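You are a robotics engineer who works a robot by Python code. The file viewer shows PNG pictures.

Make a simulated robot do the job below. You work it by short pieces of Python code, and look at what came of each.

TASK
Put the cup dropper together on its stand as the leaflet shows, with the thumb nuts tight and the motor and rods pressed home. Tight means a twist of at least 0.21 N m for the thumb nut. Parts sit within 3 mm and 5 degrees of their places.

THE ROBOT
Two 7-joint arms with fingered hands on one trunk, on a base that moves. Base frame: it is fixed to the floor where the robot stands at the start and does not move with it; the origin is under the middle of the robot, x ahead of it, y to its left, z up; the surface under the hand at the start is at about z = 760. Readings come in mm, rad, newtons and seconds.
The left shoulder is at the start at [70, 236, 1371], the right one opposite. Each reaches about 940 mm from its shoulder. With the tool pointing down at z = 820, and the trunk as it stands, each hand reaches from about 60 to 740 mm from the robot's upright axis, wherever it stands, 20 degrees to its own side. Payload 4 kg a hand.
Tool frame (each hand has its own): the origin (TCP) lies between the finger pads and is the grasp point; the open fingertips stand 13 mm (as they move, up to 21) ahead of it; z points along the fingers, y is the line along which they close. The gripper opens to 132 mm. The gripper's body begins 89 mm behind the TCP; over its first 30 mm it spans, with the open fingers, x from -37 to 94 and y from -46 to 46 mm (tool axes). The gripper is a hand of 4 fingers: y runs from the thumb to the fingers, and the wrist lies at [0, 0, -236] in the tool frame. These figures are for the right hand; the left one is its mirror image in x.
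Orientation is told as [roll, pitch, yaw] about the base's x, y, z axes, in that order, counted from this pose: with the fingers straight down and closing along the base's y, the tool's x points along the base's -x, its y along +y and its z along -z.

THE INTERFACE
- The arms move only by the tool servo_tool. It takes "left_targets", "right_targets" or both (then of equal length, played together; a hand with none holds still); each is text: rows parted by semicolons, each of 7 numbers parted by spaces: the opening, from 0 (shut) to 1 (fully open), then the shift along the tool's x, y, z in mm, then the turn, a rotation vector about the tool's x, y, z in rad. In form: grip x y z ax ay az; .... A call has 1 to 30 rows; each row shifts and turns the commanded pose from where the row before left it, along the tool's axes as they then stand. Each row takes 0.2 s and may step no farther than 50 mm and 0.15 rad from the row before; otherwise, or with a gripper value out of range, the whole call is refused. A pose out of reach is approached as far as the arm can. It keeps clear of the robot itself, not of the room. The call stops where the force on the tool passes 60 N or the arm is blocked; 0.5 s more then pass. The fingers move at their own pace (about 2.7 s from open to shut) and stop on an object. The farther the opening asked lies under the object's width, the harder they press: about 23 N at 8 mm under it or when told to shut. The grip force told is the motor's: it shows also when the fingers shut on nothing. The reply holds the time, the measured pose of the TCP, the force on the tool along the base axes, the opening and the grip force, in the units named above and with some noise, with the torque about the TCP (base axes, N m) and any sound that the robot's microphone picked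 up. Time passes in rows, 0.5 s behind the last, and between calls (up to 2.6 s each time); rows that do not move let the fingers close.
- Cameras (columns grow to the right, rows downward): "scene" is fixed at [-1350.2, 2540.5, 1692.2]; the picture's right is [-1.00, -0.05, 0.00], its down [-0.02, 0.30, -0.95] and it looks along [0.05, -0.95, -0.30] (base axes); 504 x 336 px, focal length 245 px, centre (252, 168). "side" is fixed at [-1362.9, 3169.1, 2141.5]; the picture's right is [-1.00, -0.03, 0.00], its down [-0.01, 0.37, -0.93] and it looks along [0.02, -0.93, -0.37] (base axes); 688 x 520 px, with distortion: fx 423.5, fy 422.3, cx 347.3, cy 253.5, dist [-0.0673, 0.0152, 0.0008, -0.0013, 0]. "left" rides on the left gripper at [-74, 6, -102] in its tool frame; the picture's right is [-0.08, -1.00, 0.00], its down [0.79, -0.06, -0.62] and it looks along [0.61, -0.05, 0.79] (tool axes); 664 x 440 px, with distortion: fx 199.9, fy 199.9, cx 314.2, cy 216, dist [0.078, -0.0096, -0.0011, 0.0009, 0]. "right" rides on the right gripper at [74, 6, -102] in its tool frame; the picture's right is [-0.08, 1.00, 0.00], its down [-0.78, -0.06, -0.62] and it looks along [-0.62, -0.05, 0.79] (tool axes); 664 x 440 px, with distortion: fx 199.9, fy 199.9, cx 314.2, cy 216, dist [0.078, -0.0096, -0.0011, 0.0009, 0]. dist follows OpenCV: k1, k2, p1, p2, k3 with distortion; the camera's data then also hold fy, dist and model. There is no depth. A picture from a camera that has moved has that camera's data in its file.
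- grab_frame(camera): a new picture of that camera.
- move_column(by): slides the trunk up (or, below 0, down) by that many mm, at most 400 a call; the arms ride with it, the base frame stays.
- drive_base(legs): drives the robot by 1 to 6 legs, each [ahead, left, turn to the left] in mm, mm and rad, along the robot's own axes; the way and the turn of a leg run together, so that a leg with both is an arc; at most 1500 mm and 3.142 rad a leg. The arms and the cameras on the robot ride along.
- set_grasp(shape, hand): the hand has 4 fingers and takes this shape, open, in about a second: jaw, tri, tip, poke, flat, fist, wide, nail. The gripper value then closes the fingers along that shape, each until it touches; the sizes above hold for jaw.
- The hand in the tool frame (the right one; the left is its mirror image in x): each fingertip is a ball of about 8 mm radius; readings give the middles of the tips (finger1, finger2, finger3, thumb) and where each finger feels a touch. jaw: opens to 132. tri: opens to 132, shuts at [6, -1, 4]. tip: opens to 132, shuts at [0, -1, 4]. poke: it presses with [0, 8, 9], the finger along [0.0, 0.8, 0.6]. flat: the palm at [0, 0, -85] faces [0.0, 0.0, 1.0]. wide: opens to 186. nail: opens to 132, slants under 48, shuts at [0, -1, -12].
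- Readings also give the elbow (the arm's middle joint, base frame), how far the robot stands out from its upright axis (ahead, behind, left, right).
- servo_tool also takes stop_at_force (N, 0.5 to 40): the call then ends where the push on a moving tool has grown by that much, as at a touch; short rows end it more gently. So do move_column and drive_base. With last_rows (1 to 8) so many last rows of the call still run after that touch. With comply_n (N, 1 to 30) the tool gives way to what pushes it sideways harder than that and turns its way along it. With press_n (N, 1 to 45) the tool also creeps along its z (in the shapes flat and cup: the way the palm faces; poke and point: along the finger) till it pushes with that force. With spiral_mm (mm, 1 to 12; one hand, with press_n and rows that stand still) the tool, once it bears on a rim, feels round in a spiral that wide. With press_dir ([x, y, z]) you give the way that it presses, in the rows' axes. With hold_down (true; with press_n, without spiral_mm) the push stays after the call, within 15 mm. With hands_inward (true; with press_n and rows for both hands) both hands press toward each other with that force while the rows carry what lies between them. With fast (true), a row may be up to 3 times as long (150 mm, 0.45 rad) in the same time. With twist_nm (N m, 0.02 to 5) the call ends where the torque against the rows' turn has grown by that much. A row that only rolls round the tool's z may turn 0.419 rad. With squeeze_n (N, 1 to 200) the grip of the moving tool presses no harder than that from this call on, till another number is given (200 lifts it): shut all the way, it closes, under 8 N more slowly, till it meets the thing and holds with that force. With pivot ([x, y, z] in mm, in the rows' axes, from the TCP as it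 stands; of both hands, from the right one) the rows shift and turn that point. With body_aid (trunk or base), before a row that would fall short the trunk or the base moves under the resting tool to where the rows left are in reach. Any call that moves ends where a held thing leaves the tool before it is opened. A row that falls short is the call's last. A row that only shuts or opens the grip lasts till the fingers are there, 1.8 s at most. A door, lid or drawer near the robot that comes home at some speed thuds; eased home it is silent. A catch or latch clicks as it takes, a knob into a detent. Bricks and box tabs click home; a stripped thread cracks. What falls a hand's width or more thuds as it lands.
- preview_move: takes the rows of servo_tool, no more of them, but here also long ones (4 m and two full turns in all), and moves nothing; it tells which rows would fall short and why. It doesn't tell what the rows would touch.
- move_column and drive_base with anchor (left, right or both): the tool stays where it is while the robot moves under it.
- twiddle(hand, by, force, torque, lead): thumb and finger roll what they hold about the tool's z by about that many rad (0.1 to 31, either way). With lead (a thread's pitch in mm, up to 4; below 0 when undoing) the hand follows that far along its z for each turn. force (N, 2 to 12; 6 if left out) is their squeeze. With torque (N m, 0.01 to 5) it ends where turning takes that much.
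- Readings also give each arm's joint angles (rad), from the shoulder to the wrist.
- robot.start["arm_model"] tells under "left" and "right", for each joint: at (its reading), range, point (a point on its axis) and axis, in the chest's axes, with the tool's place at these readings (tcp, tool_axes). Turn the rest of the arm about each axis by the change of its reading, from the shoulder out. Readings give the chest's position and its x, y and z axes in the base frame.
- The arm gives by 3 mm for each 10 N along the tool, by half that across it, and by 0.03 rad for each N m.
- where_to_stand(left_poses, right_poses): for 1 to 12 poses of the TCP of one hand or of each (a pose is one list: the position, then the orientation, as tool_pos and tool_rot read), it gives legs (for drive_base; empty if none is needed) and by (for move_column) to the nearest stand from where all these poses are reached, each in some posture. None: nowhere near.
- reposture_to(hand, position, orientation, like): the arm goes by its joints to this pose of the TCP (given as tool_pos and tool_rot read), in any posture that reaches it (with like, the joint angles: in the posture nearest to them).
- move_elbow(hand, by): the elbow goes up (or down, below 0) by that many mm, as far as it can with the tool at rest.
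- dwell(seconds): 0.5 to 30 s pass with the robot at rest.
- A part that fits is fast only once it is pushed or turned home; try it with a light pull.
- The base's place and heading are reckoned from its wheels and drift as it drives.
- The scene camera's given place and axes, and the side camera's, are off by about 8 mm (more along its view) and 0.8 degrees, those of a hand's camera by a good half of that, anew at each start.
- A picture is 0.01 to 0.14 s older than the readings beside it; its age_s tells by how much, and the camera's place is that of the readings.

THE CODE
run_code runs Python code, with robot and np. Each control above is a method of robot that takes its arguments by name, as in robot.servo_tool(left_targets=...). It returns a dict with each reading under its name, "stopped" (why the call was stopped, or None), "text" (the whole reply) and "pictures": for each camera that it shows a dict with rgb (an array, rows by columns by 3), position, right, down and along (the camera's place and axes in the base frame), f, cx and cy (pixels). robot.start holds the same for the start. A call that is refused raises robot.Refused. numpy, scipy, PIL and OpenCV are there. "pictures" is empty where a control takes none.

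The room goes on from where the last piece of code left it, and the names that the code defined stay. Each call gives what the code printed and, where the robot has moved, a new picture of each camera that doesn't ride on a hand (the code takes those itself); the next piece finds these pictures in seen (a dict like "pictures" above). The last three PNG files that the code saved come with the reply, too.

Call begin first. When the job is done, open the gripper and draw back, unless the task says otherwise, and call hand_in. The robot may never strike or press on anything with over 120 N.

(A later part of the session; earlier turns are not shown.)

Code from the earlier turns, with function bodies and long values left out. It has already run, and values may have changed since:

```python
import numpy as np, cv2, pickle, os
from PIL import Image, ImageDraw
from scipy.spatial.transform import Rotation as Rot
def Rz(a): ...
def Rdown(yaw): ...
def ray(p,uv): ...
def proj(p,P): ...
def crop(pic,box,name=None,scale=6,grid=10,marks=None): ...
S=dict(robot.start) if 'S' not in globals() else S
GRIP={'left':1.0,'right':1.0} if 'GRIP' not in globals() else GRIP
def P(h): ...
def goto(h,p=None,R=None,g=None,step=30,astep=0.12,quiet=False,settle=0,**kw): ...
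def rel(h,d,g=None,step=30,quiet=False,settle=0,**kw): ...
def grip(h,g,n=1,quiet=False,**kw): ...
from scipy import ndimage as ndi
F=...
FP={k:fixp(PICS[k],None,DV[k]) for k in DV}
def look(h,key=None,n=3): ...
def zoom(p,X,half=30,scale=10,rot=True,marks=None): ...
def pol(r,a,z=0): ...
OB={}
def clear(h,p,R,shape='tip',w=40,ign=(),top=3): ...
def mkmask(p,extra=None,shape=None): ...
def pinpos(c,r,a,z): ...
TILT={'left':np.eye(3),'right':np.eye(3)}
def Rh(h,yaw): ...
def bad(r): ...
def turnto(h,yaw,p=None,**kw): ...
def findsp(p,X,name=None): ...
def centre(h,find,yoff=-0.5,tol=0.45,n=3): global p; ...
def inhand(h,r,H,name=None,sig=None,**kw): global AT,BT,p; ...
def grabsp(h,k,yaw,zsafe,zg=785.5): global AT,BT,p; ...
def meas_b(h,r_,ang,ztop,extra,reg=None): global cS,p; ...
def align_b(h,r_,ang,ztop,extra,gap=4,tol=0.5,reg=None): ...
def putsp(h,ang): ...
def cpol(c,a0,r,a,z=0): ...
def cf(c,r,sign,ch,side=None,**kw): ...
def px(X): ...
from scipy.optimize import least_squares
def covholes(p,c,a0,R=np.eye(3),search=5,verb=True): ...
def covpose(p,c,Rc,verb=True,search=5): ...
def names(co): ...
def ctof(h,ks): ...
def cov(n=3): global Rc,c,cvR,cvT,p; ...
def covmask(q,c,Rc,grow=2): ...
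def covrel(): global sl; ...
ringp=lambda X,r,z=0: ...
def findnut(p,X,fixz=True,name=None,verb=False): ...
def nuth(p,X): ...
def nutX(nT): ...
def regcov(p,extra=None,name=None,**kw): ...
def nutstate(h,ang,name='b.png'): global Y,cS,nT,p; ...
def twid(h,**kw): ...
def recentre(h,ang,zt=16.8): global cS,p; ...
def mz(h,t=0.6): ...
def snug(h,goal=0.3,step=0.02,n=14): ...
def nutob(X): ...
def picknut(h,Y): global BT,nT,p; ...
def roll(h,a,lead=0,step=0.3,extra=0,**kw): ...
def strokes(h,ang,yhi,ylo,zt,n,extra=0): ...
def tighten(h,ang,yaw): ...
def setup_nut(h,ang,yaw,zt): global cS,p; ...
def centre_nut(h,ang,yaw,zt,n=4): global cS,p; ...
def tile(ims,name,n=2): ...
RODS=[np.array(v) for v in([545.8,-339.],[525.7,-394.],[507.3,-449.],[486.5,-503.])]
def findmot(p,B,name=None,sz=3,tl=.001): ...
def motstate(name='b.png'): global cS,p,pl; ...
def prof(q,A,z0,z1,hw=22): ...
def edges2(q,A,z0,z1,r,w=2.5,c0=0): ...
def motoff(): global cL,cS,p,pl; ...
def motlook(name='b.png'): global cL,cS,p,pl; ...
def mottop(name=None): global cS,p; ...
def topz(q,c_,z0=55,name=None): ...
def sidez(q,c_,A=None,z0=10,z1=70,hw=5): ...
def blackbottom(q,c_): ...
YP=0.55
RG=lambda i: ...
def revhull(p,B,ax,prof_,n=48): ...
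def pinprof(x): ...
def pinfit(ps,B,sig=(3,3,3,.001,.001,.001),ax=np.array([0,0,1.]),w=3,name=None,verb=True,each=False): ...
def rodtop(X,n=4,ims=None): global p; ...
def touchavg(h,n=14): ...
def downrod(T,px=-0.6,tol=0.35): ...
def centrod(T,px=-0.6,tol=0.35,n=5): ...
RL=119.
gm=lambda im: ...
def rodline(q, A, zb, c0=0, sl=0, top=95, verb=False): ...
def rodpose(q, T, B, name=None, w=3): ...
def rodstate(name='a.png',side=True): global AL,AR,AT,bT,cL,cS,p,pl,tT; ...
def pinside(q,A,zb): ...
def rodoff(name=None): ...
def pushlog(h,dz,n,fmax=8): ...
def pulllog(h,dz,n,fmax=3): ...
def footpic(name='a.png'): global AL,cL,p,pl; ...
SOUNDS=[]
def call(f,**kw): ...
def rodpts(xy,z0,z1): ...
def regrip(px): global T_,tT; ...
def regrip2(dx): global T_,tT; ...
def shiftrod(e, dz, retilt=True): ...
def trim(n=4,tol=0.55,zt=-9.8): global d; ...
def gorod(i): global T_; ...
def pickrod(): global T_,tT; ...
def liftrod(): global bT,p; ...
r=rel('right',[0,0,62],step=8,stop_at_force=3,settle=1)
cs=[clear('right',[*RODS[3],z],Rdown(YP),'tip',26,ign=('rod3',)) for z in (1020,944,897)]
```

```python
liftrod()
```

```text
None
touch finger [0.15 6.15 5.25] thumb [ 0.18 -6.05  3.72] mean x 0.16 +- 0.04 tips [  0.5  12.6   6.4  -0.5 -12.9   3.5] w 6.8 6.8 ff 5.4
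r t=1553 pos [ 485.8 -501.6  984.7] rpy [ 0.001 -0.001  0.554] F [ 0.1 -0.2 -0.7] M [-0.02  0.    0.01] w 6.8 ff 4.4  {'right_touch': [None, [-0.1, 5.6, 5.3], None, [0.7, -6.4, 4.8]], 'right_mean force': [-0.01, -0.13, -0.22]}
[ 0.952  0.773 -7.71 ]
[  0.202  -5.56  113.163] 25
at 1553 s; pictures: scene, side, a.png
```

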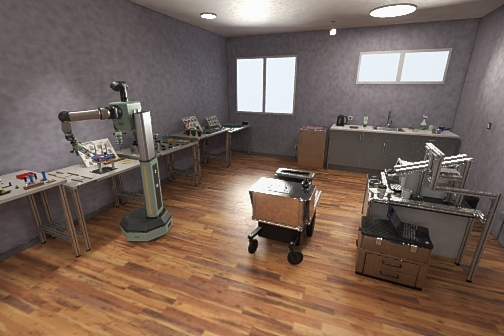

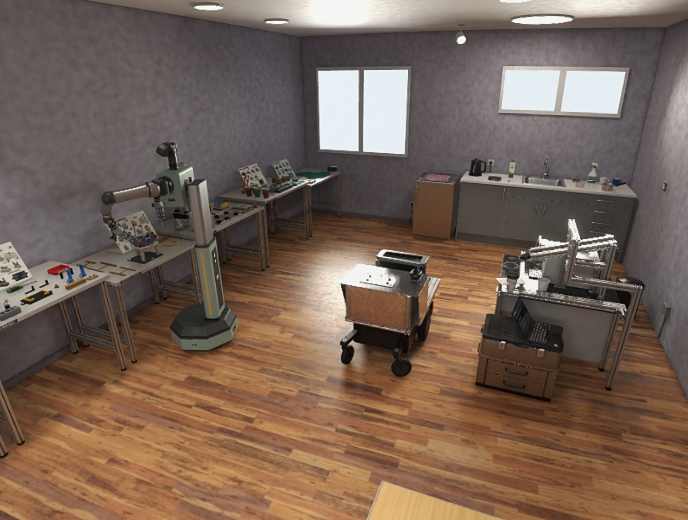

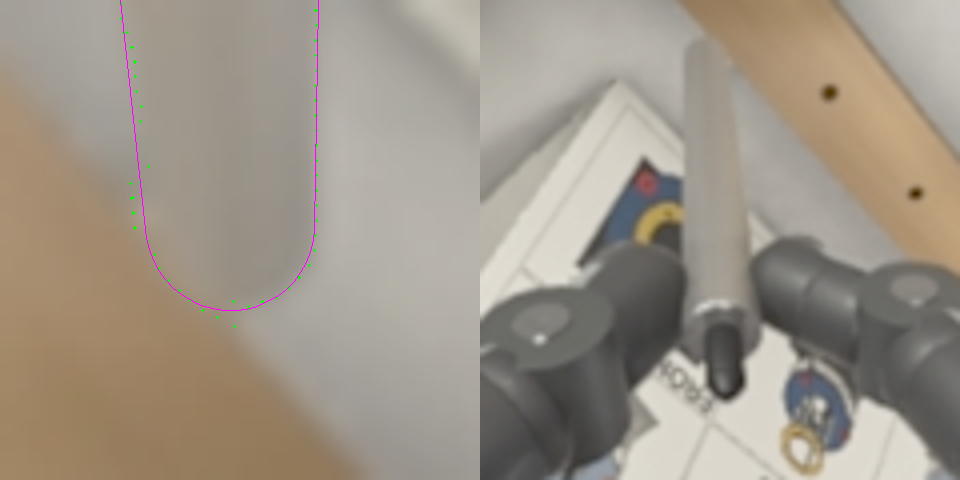

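```python
del OB['rod3']; HA=135; Hh=pol(53.1,HA,38); YN=0.25
goto('right',[*P('right')[:2],1108],Rh('right',YP),step=12,quiet=True)
turnto('right',YN,[403,-148,1108],step=12)
goto('right',[403,-148,1108],Rh('right',YN),step=8,settle=2)
goto('right',[425,-88,1108],Rh('right',YN),step=6,settle=1); goto('right',[436,-53,1108],Rh('right',YN),step=6,settle=1,quiet=True)
goto('right',[Hh[0],Hh[1]+3,1100],Rh('right',YN),step=6,settle=2)
d=rodstate('a.png')
```

```text
r t=1563 pos [ 402.3 -147.4 1106.5] rpy [-0.002  0.005  0.248] F [-0.1  0.3 -0.3] M [ 0.02  0.   -0.02] w 6.8 ff 4.7  {'right_touch': [None, [0.8, 5.8, 5.0], None, [-0.2, -6.9, 4.2]]}
r t=1564 pos [ 405.3 -149.3 1107.9] rpy [-0.001 -0.006  0.249] F [1.  0.3 0.3] M [-0.02  0.02 -0.02] w 6.8 ff 4.8  {'right_touch': [None, [-0.1, 6.4, 5.4], None, [-0.1, -6.2, 4.3]], 'right_mean force': [-0.28, 0.39, -0.62]}
r t=1566 pos [ 423.4  -86.5 1108.9] rpy [ 0.003 -0.001  0.254] F [-0.1  0.1 -0.8] M [0.03 0.01 0.  ] w 6.8 ff 5.0  {'right_touch': [None, [-0.5, 5.7, 5.1], None, [0.3, -5.3, 4.4]]}
r t=1571 pos [ 413.8   -1.2 1101. ] rpy [0.001 0.003 0.245] F [-0.1 -0.1 -0.2] M [0.   0.   0.01] w 6.8 ff 5.2  {'right_touch': [None, [-0.3, 6.4, 5.0], None, [0.3, -6.1, 4.2]], 'right_mean force': [-0.01, 0.03, -0.37]}
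top [ 0.79  0.36 -7.71] foot [  0.58  -4.71 113.17] n end 32 world axis [0.004 0.044 0.999] | hole - foot [  1.44   1.71 -57.11] w 6.8
   right line [ 0.891 -0.034  0.109] left line [1.123 0.    0.28 ]
at 1571 s; pictures: scene, side, a.png
```

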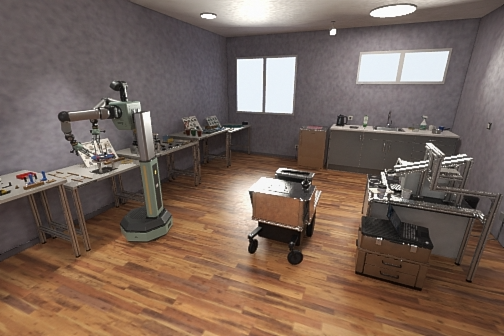

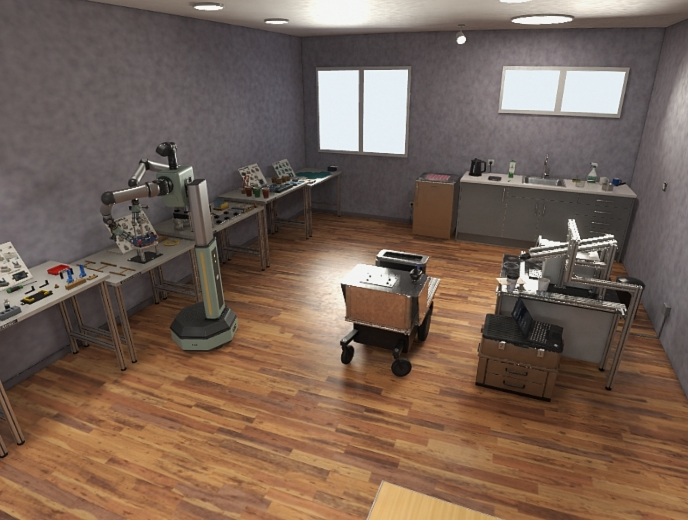

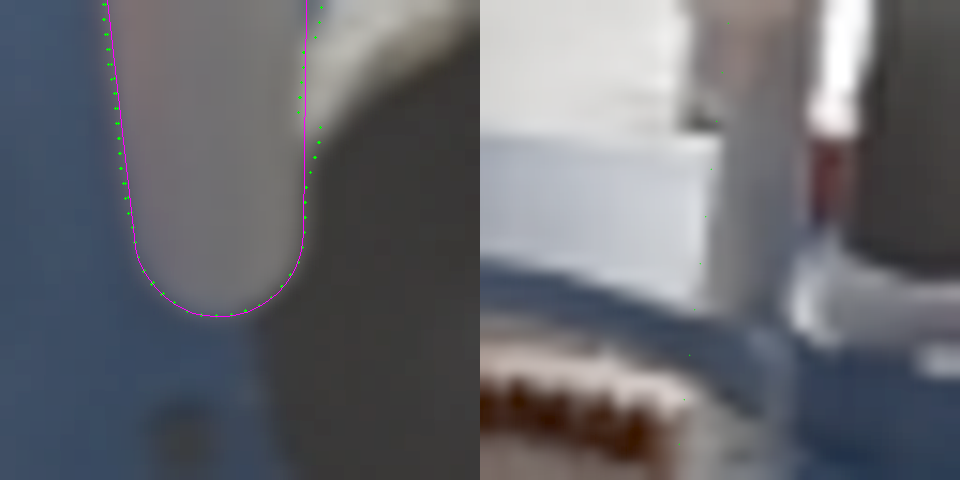

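```python
c_=clear('left',[425,170,1000],Rh('left',1.42),'tip',132); print(c_); assert c_[0][0]>25
goto('left',[425,170,1000],Rh('left',1.42),step=15,settle=1)
p=look('right',None,2)
shiftrod(d[:2]-np.array([0.4,0]),-32)
d=rodstate('a.png')
```

```text
[(118.5, 'cover'), (122.7, 'n2'), (132.7, 'stud1')]
l t=1572 pos [ 423.6  169.5 1000.1] rpy [-0.002  0.48   1.42 ] F [ 0.  -0.1  0.4] M [-0.01 -0.02  0.  ] w 131.8 ff 0.2  
tilt [-0.043  0.     0.   ] [0. 0. 1.]
top [ 0.74  0.15 -7.71] foot [  1.01  -4.96 113.17] n end 30 world axis [0.018 0.009 1.   ] | hole - foot [  1.22   1.25 -24.46] w 6.8
   right line [ 1.03  -0.006  0.101] left line [ 0.582 -0.     0.18 ]
at 1574 s; pictures: scene, side, a.png
```

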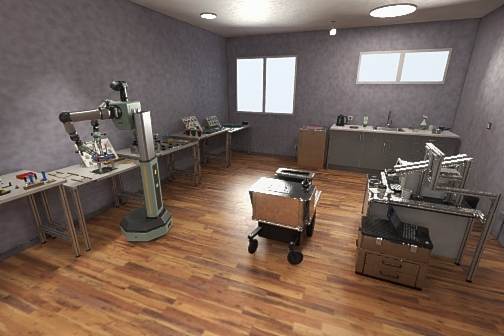

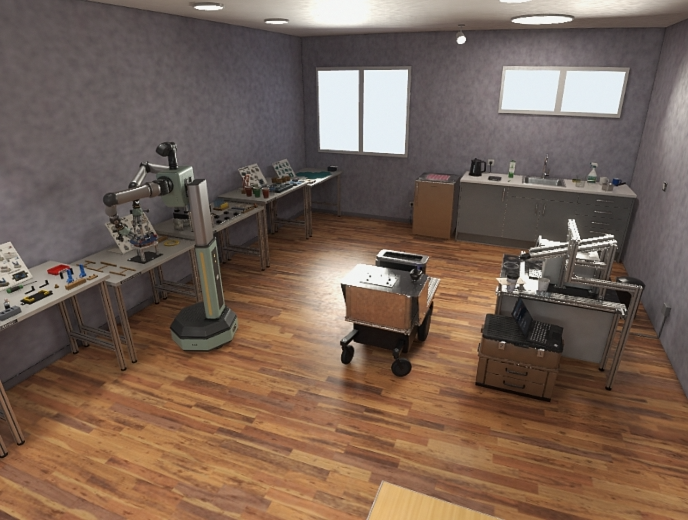

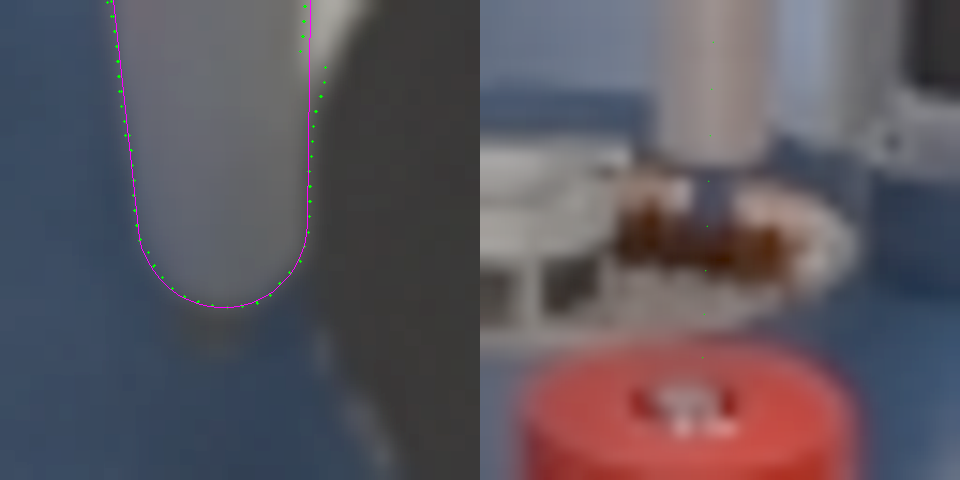

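```python
DB=np.array([0.6,0.05])
e=d[:2]-DB; rel('right',[e[0],e[1],d[2]+12],step=4,settle=2,quiet=True)
d=rodstate('a.png'); print(d[:2]-DB); trim(zt=-11)
```

```text
top [ 0.79  0.17 -7.71] foot [  0.63  -4.88 113.17] n end 32 world axis [0.013 0.008 1.   ] | hole - foot [ -0.04   0.34 -12.07] w 6.8
   right line [ 0.382 -0.006  0.102] left line [ 0.768 -0.022  0.431]
[-0.642  0.291]
top [ 0.76  0.17 -7.71] foot [  0.77  -4.94 113.17] n end 32 world axis [0.013 0.009 1.   ] | hole - foot [  0.97   0.43 -11.28] w 6.8
   right line [ 0.293 -0.007  0.018] left line [ 0.91  -0.018  0.154]
  -> [0.373 0.383]
at 1576 s; pictures: scene, side, a.png
```

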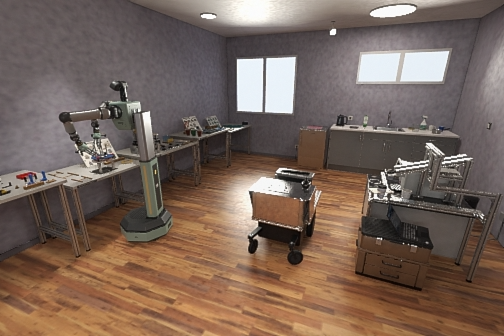

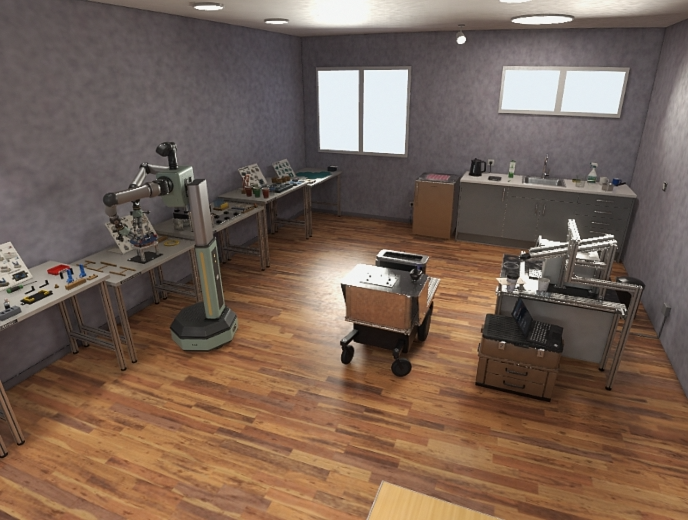

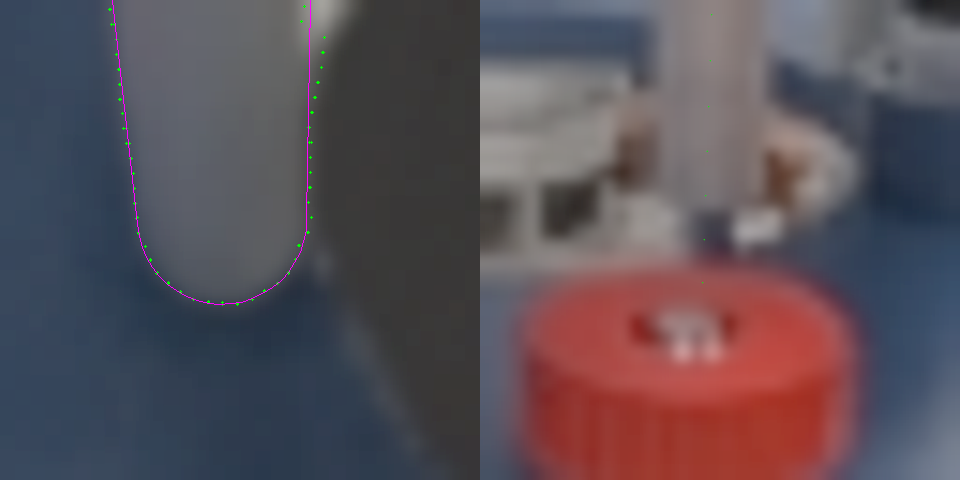

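```python
rel('right',[0.55,0.3,-2.3],settle=2,quiet=True); d=rodstate('b.png'); e=d[:2]-DB; print(e)
if np.abs(e).max()<0.85:
    r=pushlog('right',-1.3,10,2.5); footpic()
```

```text
top [ 0.81  0.16 -7.71] foot [  0.53  -4.92 113.17] n end 32 world axis [0.013 0.008 1.   ] | hole - foot [-1.08  0.16 -9.5 ] w 6.8
   right line [ 0.41  -0.006  0.088] left line [-1.889  0.01   0.228]
[-1.679  0.111]
at 1577 s; pictures: scene, side, b.png
```

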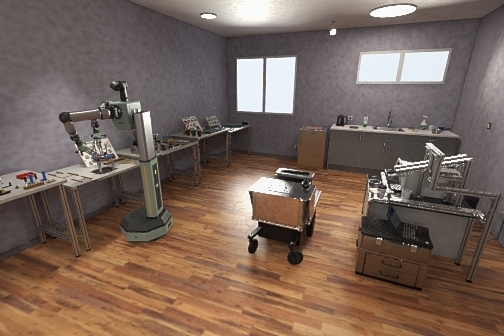

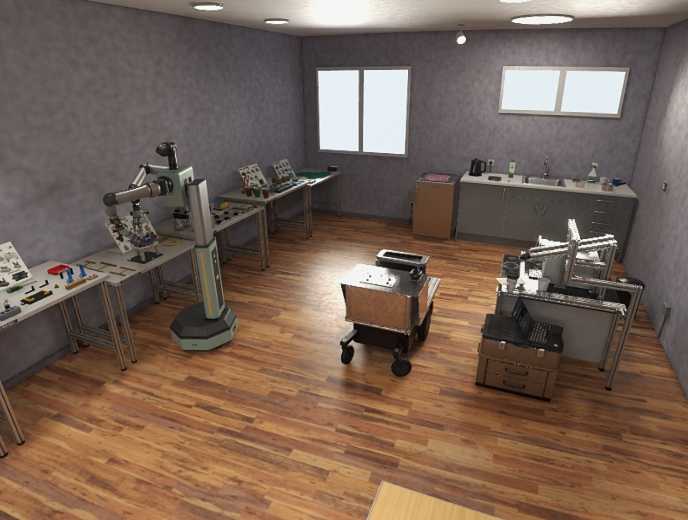

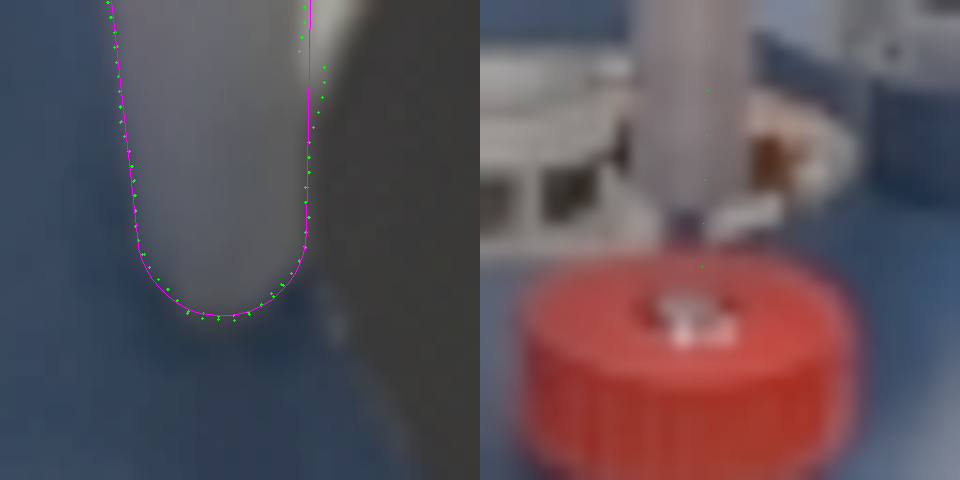

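```python
trim(5,0.55,-9.3); e=d[:2]-DB
if np.abs(e).max()<0.7:
    r=pushlog('right',-1.3,10,2.5); footpic('b.png')
```

```text
top [ 0.77 -0.16 -7.71] foot [ -0.15  -5.78 113.15] n end 30 world axis [0.006 0.011 1.   ] | hole - foot [ 0.3  -0.14 -8.73] w 6.9
   right line [-0.218 -0.008  0.112] left line [ 0.51  -0.009  0.457]
  -> [-0.298 -0.193]
0 [ 416.4   -3.1 1052.2] [-0.19, 0.07, -0.47] w 6.1 None None
1 [ 415.8   -2.6 1050.3] [0.52, 0.14, -0.59] w 5.6 None None
2 [ 416.2   -3.3 1049.4] [0.03, 0.4, -0.27] w 5.6 None None
3 [ 416.8   -2.8 1048.8] [0.41, -0.04, -0.57] w 5.6 None None
4 [ 415.    -2.3 1047.3] [0.47, -0.11, -0.18] w 5.7 None None
*** HEARD snap at 1581.7
5 [ 415.6   -2.1 1046.1] [0.11, -0.36, 2.43] w 5.4 snap None
at 1582 s; pictures: scene, side, a.png, b.png
```

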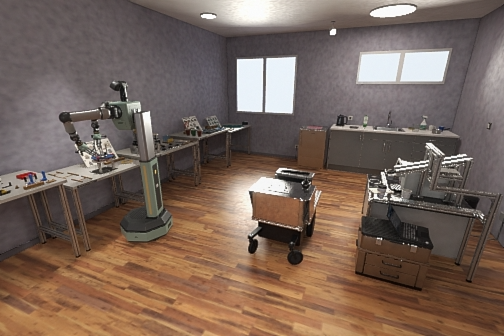

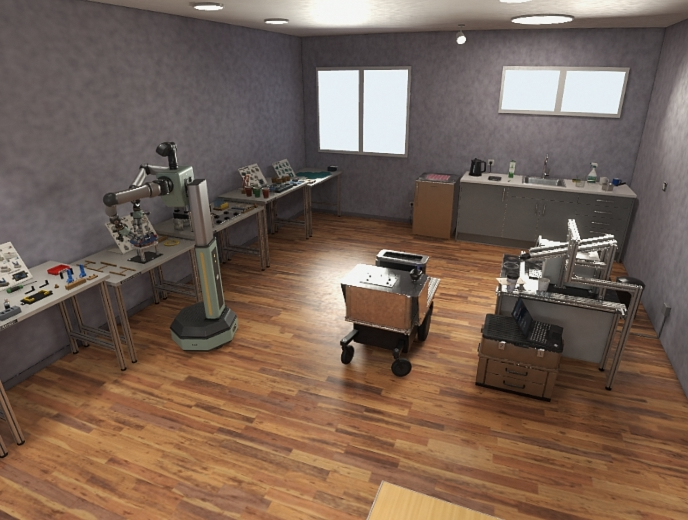

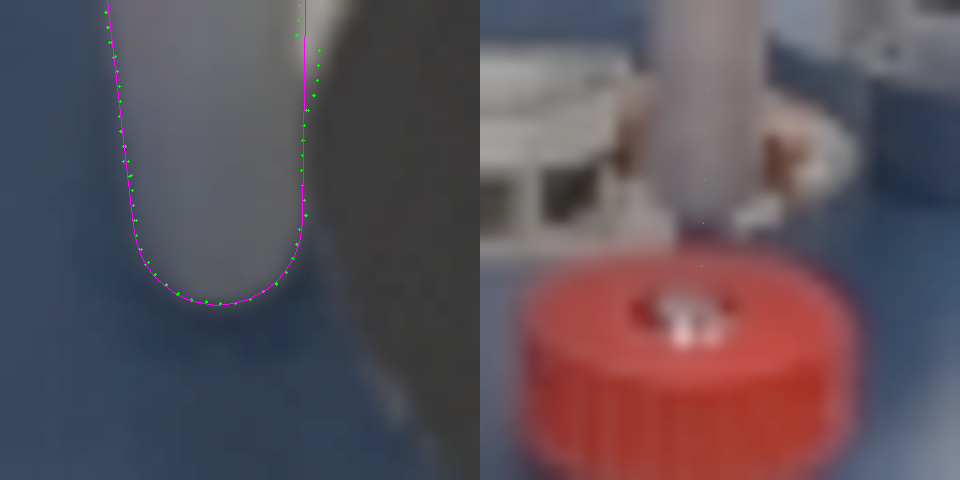

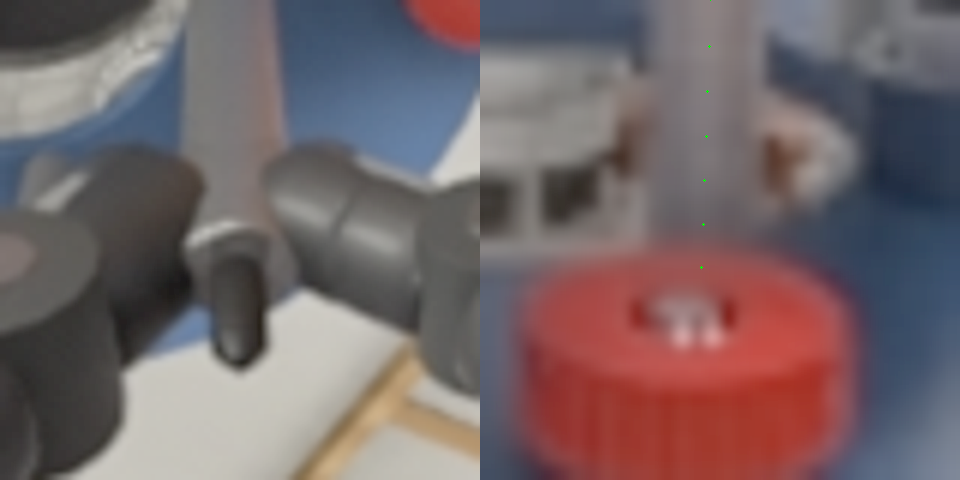

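```python
r=grip('right',26/132,3)
r=rel('right',[0,0,62],step=8,stop_at_force=3,settle=1); print(r['stopped'],SOUNDS)
OB['rod3']=rodpts(pol(53.1,135,0)[:2],932,1066)
TILT['right']=np.eye(3)
goto('right',[450,-60,1115],Rh('right',0.0),step=12,settle=2)
p=look('right','rods4R',5); pl=look('left','rods4L',5)
cS=regcov(p); cL=regcov(pl)
mk=lambda c:np.array([pinpos(c,53.1,a,38+z) for a in (45,135,225,315) for z in (0,RL,RL+14)])
Image.fromarray(gm(zoom(p,pinpos(cS,0,0,100),130,4,marks=mk(cS)))[::-1,::-1]).save('a.png')
Image.fromarray(gm(zoom(pl,pinpos(cL,0,0,90),75,7,marks=mk(cL)))).save('b.png')
```

```text
r t=1584 pos [ 416.8   -1.3 1044.4] rpy [0.036 0.004 0.246] F [-0.4 -0.1 -0.3] M [-0.01  0.02 -0.02] w 24.8 ff 0.1  {'right_mean force': [0.07, -0.15, 0.89]}
r t=1586 pos [ 415.4   -2.5 1105.8] rpy [0.036 0.004 0.246] F [ 0.3  1.2 -0.4] M [-0.03  0.01  0.  ] w 24.9 ff 0.0  
None [(1450.6, 'snap'), (1511.1, 'snap'), (1581.7, 'snap')]
r t=1588 pos [ 450.4  -58.6 1114.5] rpy [ 0.006 -0.002  0.003] F [ 0.9 -0.6  0.4] M [0.01 0.02 0.  ] w 24.9 ff 0.1  {'right_mean force': [-0.01, -0.26, -0.39]}
reg [438.12 -51.82 892.64] n [161, 18, 68] med 0.16
reg [438.37 -52.51 893.23] n [85, 75, 24, 25] med 0.39
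at 1588 s; pictures: scene, side, a.png, b.png
```

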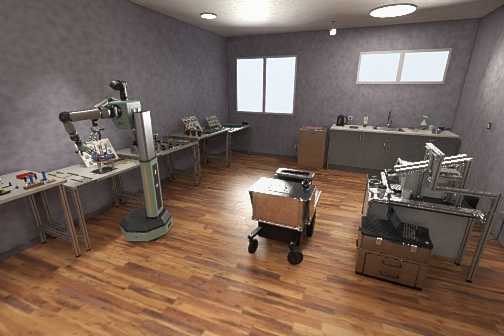

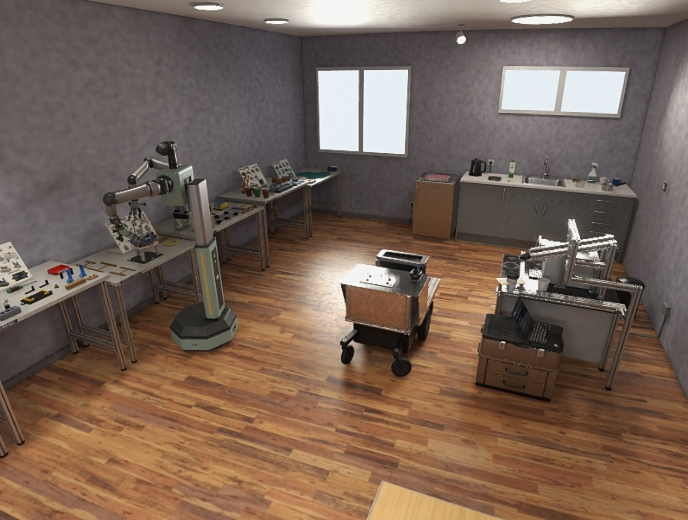

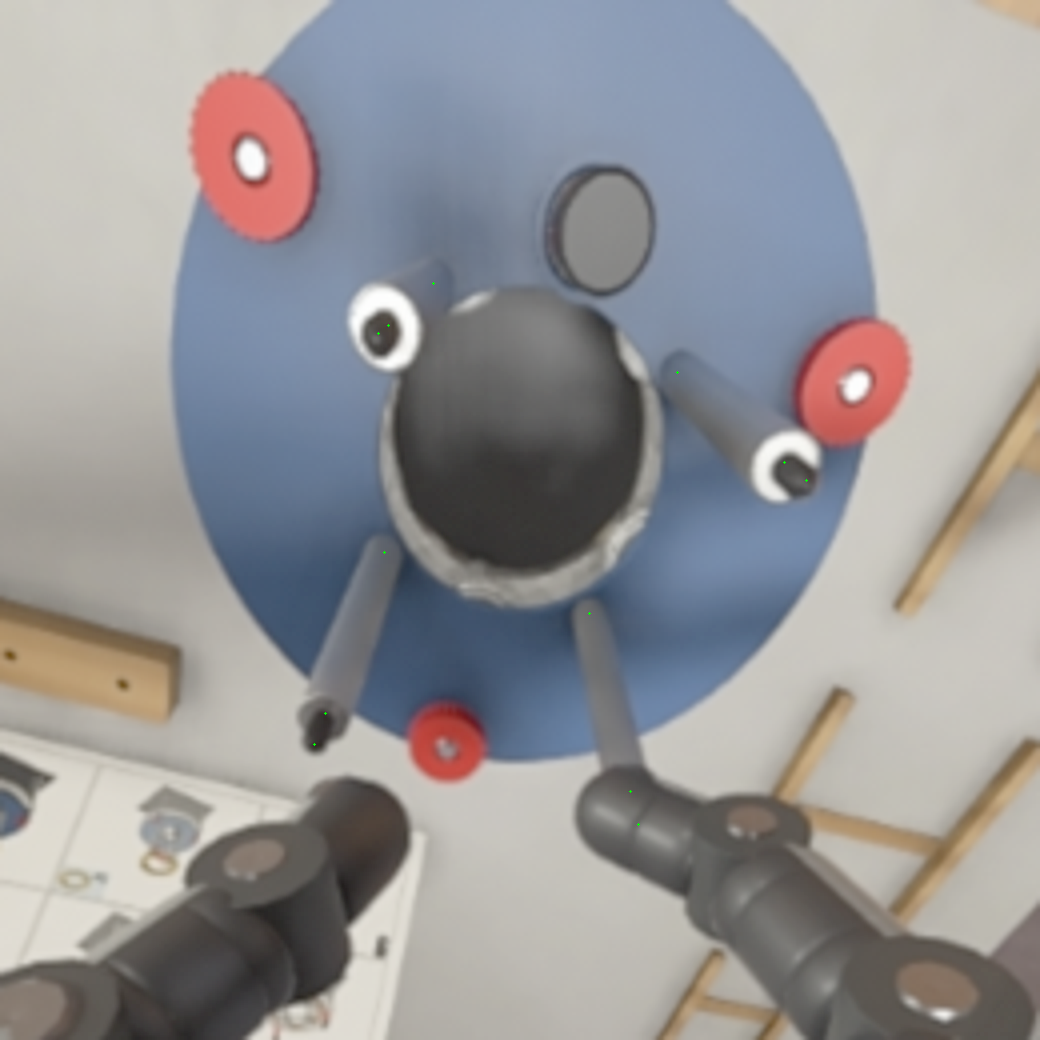

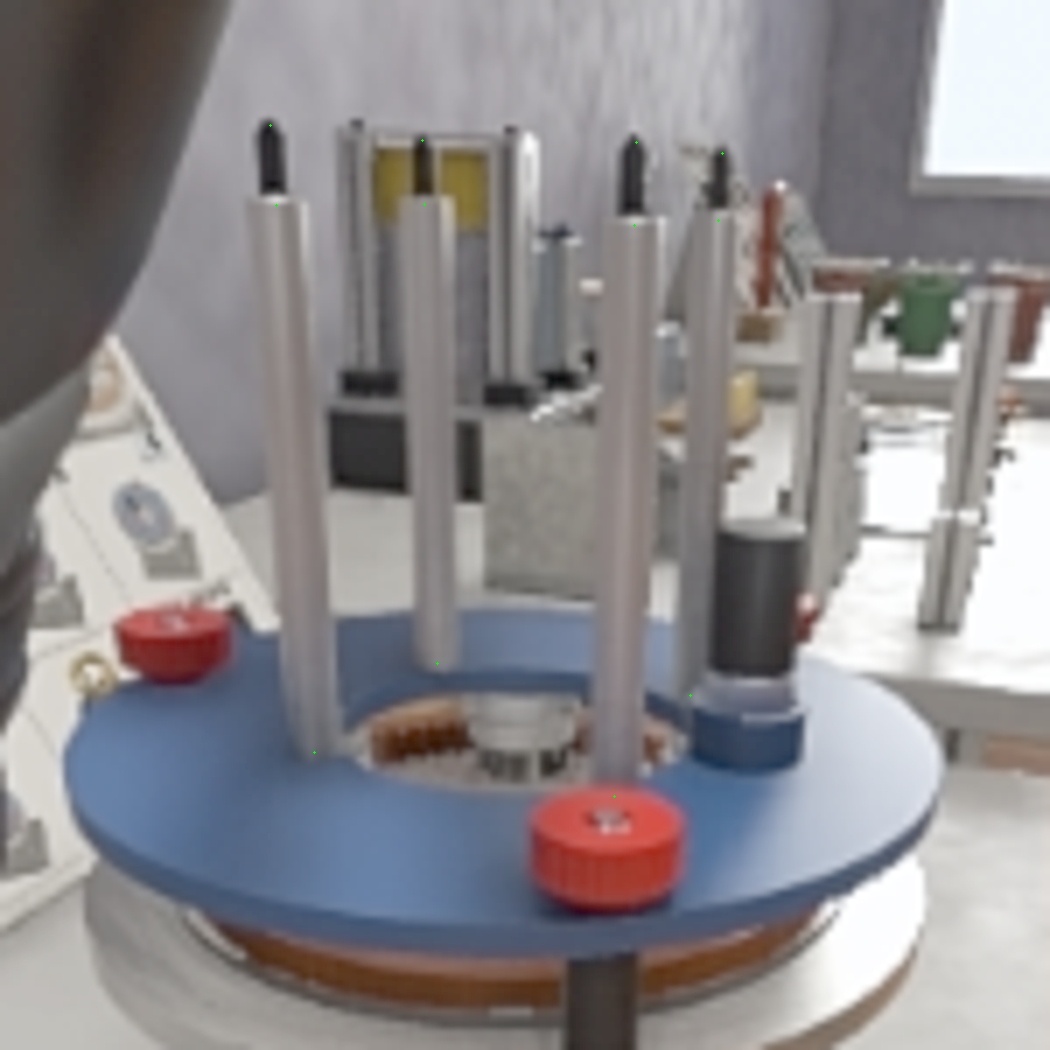

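```python
turnto('right',-0.35,[440,-330,1115])
c_=clear('right',[500,-370,900],Rh('right',-0.35),'tip',132); print(c_); assert c_[0][0]>30
goto('right',[500,-370,900],Rh('right',-0.35),g=1.0,settle=3); GRIP['right']=1.0
grip('right',1.0,3,quiet=True)
p=look('right','leaf10',6); Image.fromarray(gm(crop(p,[120,0,520,440],scale=2.5,grid=0))).save('a.png')
print({k:F[k] for k in F if k[0]=='y'})
```

```text
r t=1591 pos [ 439.5 -331.3 1115.1] rpy [ 0.001  0.    -0.351] F [-0.4  0.5 -0.2] M [-0.02 -0.01 -0.04] w 24.9 ff 0.2  
[(101.3, 'rack'), (111.4, 'plate'), (111.7, 'cover')]
r t=1593 pos [ 499.7 -368.7  901.6] rpy [ 0.001  0.    -0.351] F [-0.1 -0.7  0.6] M [ 0.01 -0.05 -0.01] w 131.1 ff 0.0  {'right_mean force': [0.08, 0.42, -0.38]}
{'y1': ([np.float64(320.9289474355503), np.float64(-419.1951666167986), np.float64(765.6179517861513)], 3.2, <function <lambda> at 0x7f8a0e3f5620>), 'y2': ([np.float64(351.36597759018264), np.float64(-350.48918324026573), np.float64(765.3088755355291)], 3.2, <function <lambda> at 0x7f8a0e3f5620>), 'y3': ([np.float64(420.026967671741), np.float64(-380.83554853096075), np.float64(765.4938454884833)], 3.2, <function <lambda> at 0x7f8a0e3f5620>), 'y4': ([np.float64(389.66707814925326), np.float64(-449.6439968388079), np.float64(765.4315454703934)], 3.2, <function <lambda> at 0x7f8a0e3f5620>)}
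at 1594 s; pictures: scene, side, a.png
```

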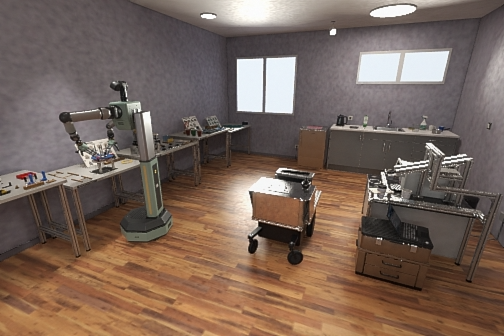

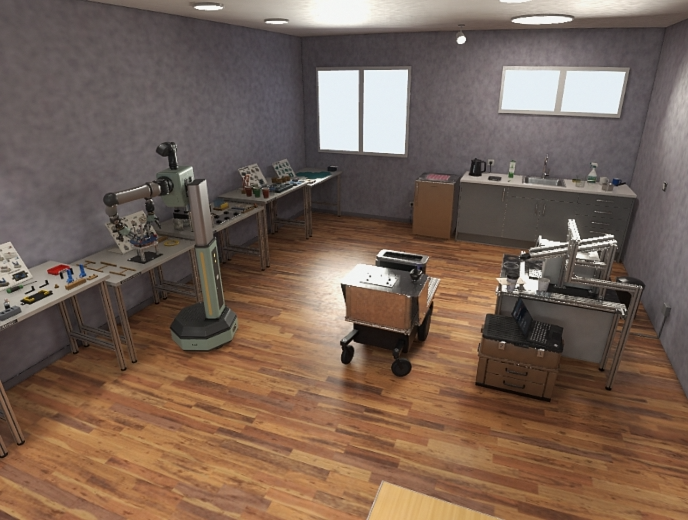

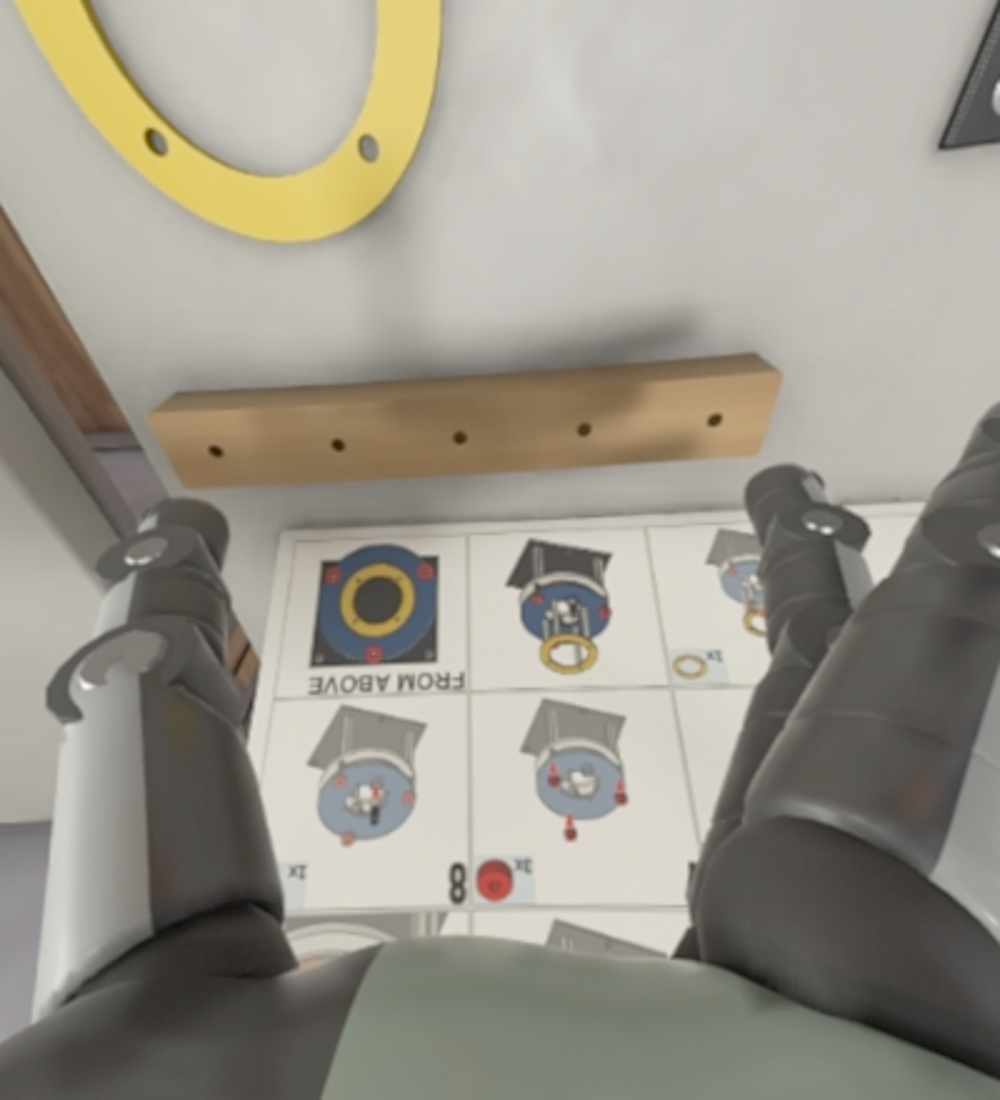

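```python
YY=1.155; RC=np.array([370.5,-400,765.5]); u=np.array([-np.sin(YY),np.cos(YY),0]); G=RC+56.5*u
turnto('right',YY,[G[0],G[1],880])
r=call('set_grasp',shape='nail',hand='right'); print(r['right_fingertips'],r['right_gripper_width'])
for w in (48,38,31,21,31):
    grip('right',w/132,3,quiet=True); print(w,S['right_gripper_width'],S['right_fingertips'])
p=look('right','yel1',6); Image.fromarray(gm(crop(p,[100,0,560,360],scale=2.2,grid=0))[::-1,::-1]).save('a.png')
```

```text
r t=1597 pos [ 318.2 -377.4  878.7] rpy [-0.004  0.003  1.159] F [-0.6 -0.7 -0.6] M [-0.02 -0.03  0.01] w 132.2 ff 0.1  
[[22.6, 103.0, -12.1], [-0.3, 73.6, 4.2], [-23.1, 101.7, -11.9], [-0.3, -75.5, 3.9]] 132.2
48 48.5 [[22.8, 103.0, -12.5], [0.2, 31.3, -11.1], [-23.8, 102.5, -13.0], [0.1, -33.9, -11.5]]
38 37.5 [[22.8, 103.0, -12.5], [-0.2, 27.2, -11.4], [-22.8, 103.0, -11.9], [0.4, -27.8, -11.6]]
31 30.5 [[23.7, 98.8, -8.8], [0.1, 22.6, -11.4], [-23.2, 102.5, -11.8], [0.0, -25.2, -13.1]]
21 21.0 [[22.6, 101.2, -10.9], [-0.1, 18.3, -11.8], [-22.8, 103.7, -11.6], [0.1, -21.5, -12.4]]
31 28.9 [[22.6, 101.2, -10.9], [0.2, 24.0, -11.3], [-23.3, 102.4, -12.9], [-0.5, -24.2, -13.1]]
at 1606 s; pictures: scene, side, a.png
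```

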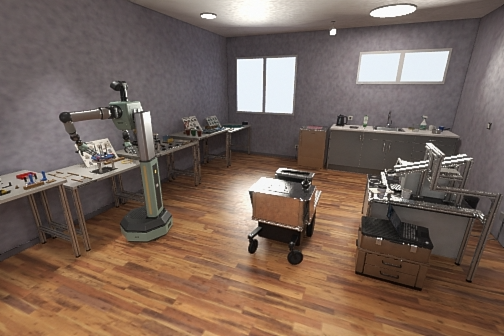

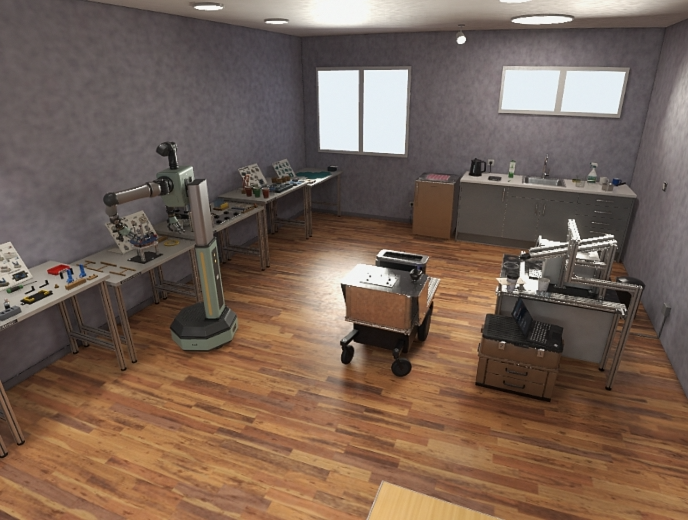

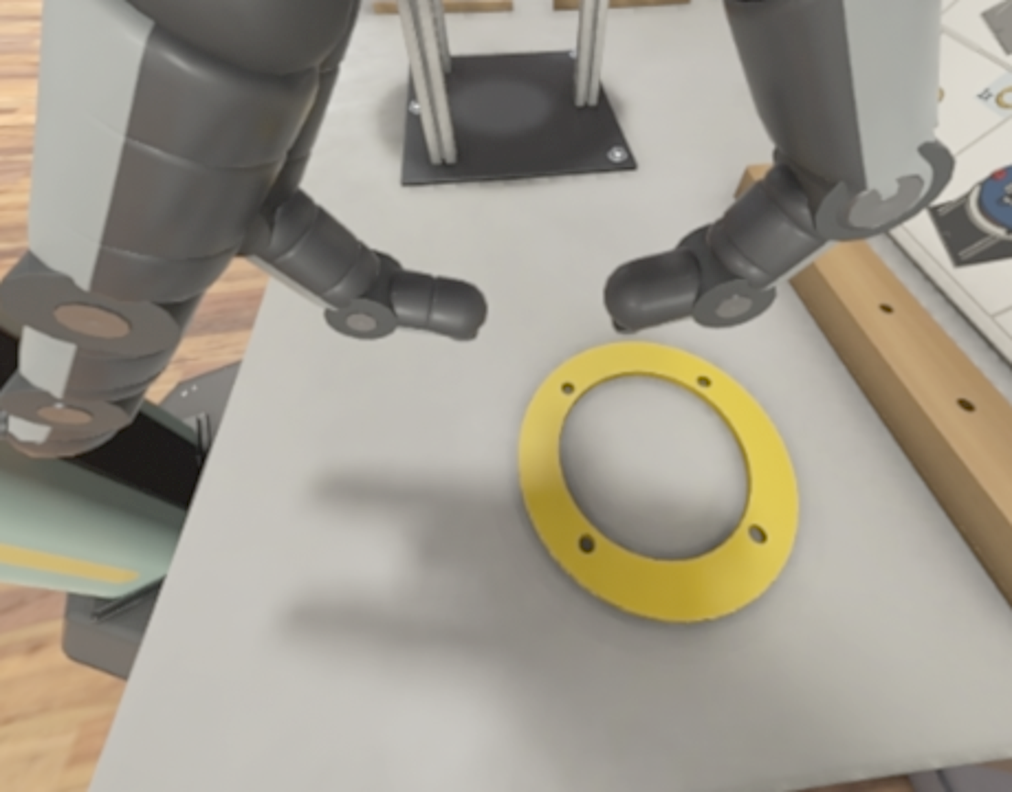

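```python
yel=lambda im:(im[...,0]+im[...,1])/2-im[...,2]
YD=np.array([67.,46.,5.,3.3])   # Ro,Ri,thickness,hole r
def curveedges(q,Q,N,w,g,ming):
    t=np.arange(-w,w+.01,.2); Pp=Q[:,None]+N[:,None]*t[None,:,None]
    v=ndi.map_coordinates(g,[Pp[...,1].ravel(),Pp[...,0].ravel()],order=3,mode='nearest').reshape(len(Q),-1)
    gr=-np.gradient(ndi.gaussian_filter1d(v,1.5,axis=1),.2,axis=1); out=[];idx=[]
    for i in range(len(Q)):
        if not(3<Q[i,0]<660 and 3<Q[i,1]<436): continue
        if q['mask'] is not None and q['mask'][int(round(Q[i,1])),int(round(Q[i,0]))]: continue
        j=gr[i].argmax()
        if 0<j<len(t)-1 and gr[i,j]>ming:
            dj=.5*(gr[i,j-1]-gr[i,j+1])/(gr[i,j-1]-2*gr[i,j]+gr[i,j+1]); out.append(Q[i]+N[i]*(t[j]+.2*dj)); idx.append(i)
    return np.array(out).reshape(-1,2),np.array(idx,int)
def yedges(q,c,Rc,D,w,ming=10,holes=True):
    g=yel(q['rgb'].astype(np.float32)); cam=Rc.T@(q['position']-c); E=[]
    items=[((0,0),D[0],1,200,'o'),((0,0),D[1],-1,150,'i')]+([((53.1*np.cos(a),53.1*np.sin(a)),D[3],-1,24,'h') for a in np.radians([45,135,225,315])] if holes else [])
    for (o,r,sg,n,kind) in items:
        a=np.linspace(0,2*np.pi,n,endpoint=False); e=np.c_[np.cos(a),np.sin(a),0*a]; L=np.array([*o,0])+r*e
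        wall=((cam-L)*e*sg).sum(1)>0    # wall is visible here
        if kind!='h': L[wall,2]=-D[2]
        Q=proj(q,c+L@Rc.T); Q2=proj(q,c+(L+.3*sg*e)@Rc.T); Tn=proj(q,c+(L+.3*np.c_[-e[:,1],e[:,0],0*a])@Rc.T)-Q
        N=np.c_[Tn[:,1],-Tn[:,0]]; N/=np.linalg.norm(N,axis=1)[:,None]+1e-9; N*=np.sign(((Q2-Q)*N).sum(1))[:,None]
        U,idx=curveedges(q,Q,N,w if kind!='h' else min(w,2.2),g,ming)
        if len(U): E.append((kind,np.array(o),U,ray(q,U),wall[idx]))
    return E
def yres(q,E,c,Rc,D,split=False):
    cam=Rc.T@(q['position']-c); o_=[]
    for kind,o,U,dd,wall in E:
        dl=dd@Rc; z=np.where(wall&(kind!='h'),-D[2],0.); Q=cam+dl*((z-cam[2])/dl[:,2])[:,None]
        rr=np.hypot(Q[:,0]-o[0],Q[:,1]-o[1])-D[{'o':0,'i':1,'h':3}[kind]]
        wt=np.where(wall,0.35,1.)
        o_.append(rr*wt)
    return o_ if split else np.concatenate(o_)
def yfit(qs,c,Rc,free=False,w=4,it=4,name=None,sig=(30,30,30,.3,.3,.3),verb=True):
    global YD
    D=YD.copy(); c=np.array(c,float); c0=c.copy(); R0=Rc.copy(); x=np.zeros(6); sig=np.array(sig,float)
    for k in range(it):
        Es=[yedges(q,c,Rc,D,w,holes=k>0) for q in qs]
        def f(y):
            c_=c0+y[:3]; R_=Rot.from_rotvec(y[3:6]).as_matrix()@R0; D_=y[6:] if free else D
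            return np.r_[np.concatenate([yres(q,E,c_,R_,D_) for q,E in zip(qs,Es)])/0.15,y[:6]/sig,(y[6:]-YD)/2 if free else []]
        s=least_squares(f,np.r_[x,D] if free else x,loss='cauchy'); x=s.x[:6]; D=s.x[6:] if free else D
        c=c0+x[:3]; Rc=Rot.from_rotvec(x[3:]).as_matrix()@R0; w=max(1.6,w*.65)
    if verb: print('ring',c.round(2),'normal',Rc[:,2].round(4),'ang %.2f'%np.degrees(np.arctan2(Rc[1,0],Rc[0,0])),'D',D.round(2),'n',[len(e[2]) for e in Es[0]],'med %.2f'%(0.15*np.median(np.abs(s.fun))))
    if name:
        q=qs[0]; U=np.vstack([e[2] for e in Es[0]]); rr=yres(q,Es[0],c,Rc,D); lo=np.maximum(U.min(0).astype(int)-15,0); hi=np.minimum(U.max(0).astype(int)+15,[663,439]); sc=int(1000/max(hi-lo))
        im=gm(crop(q,[*lo,*hi],scale=sc,grid=0)).copy()
        for e,r_ in zip(U,rr): cv2.circle(im,tuple(((e-lo+.5)*sc).astype(int).tolist()),1,(0,160,0) if abs(r_)<.3 else (255,0,255),-1)
        Image.fromarray(im[::-1,::-1]).save(name)
    return c,Rc,D
pA=FP['yel1']; mkmask(pA)
goto('right',[G[0],G[1],815],Rh('right',YY),step=15,settle=3)
pB=look('right','yel2',6); mkmask(pB)
for q in (pA,pB): yc,yR,D=yfit([q],RC,Rz(np.radians(21.2-45)),True,name='a.png')
```

```text
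r t=1608 pos [ 321.6 -375.2  815.7] rpy [-0.003  0.004  1.158] F [0.7 0.3 0.1] M [ 0.04 -0.05  0.02] w 29.0 ff 0.0  {'right_mean force': [-0.21, -0.06, -0.24]}
ring [ 284.13 -442.74  973.48] normal [0.005 0.002 1.   ] ang -23.80 D [2.06 1.44 0.11 3.3 ] n [178, 150] med 0.00
ring [ 288.   -438.32  910.34] normal [0.001 0.001 1.   ] ang -23.80 D [3.35 2.34 0.29 3.3 ] n [163, 115] med 0.00
at 1608 s; pictures: scene, side, a.png
```

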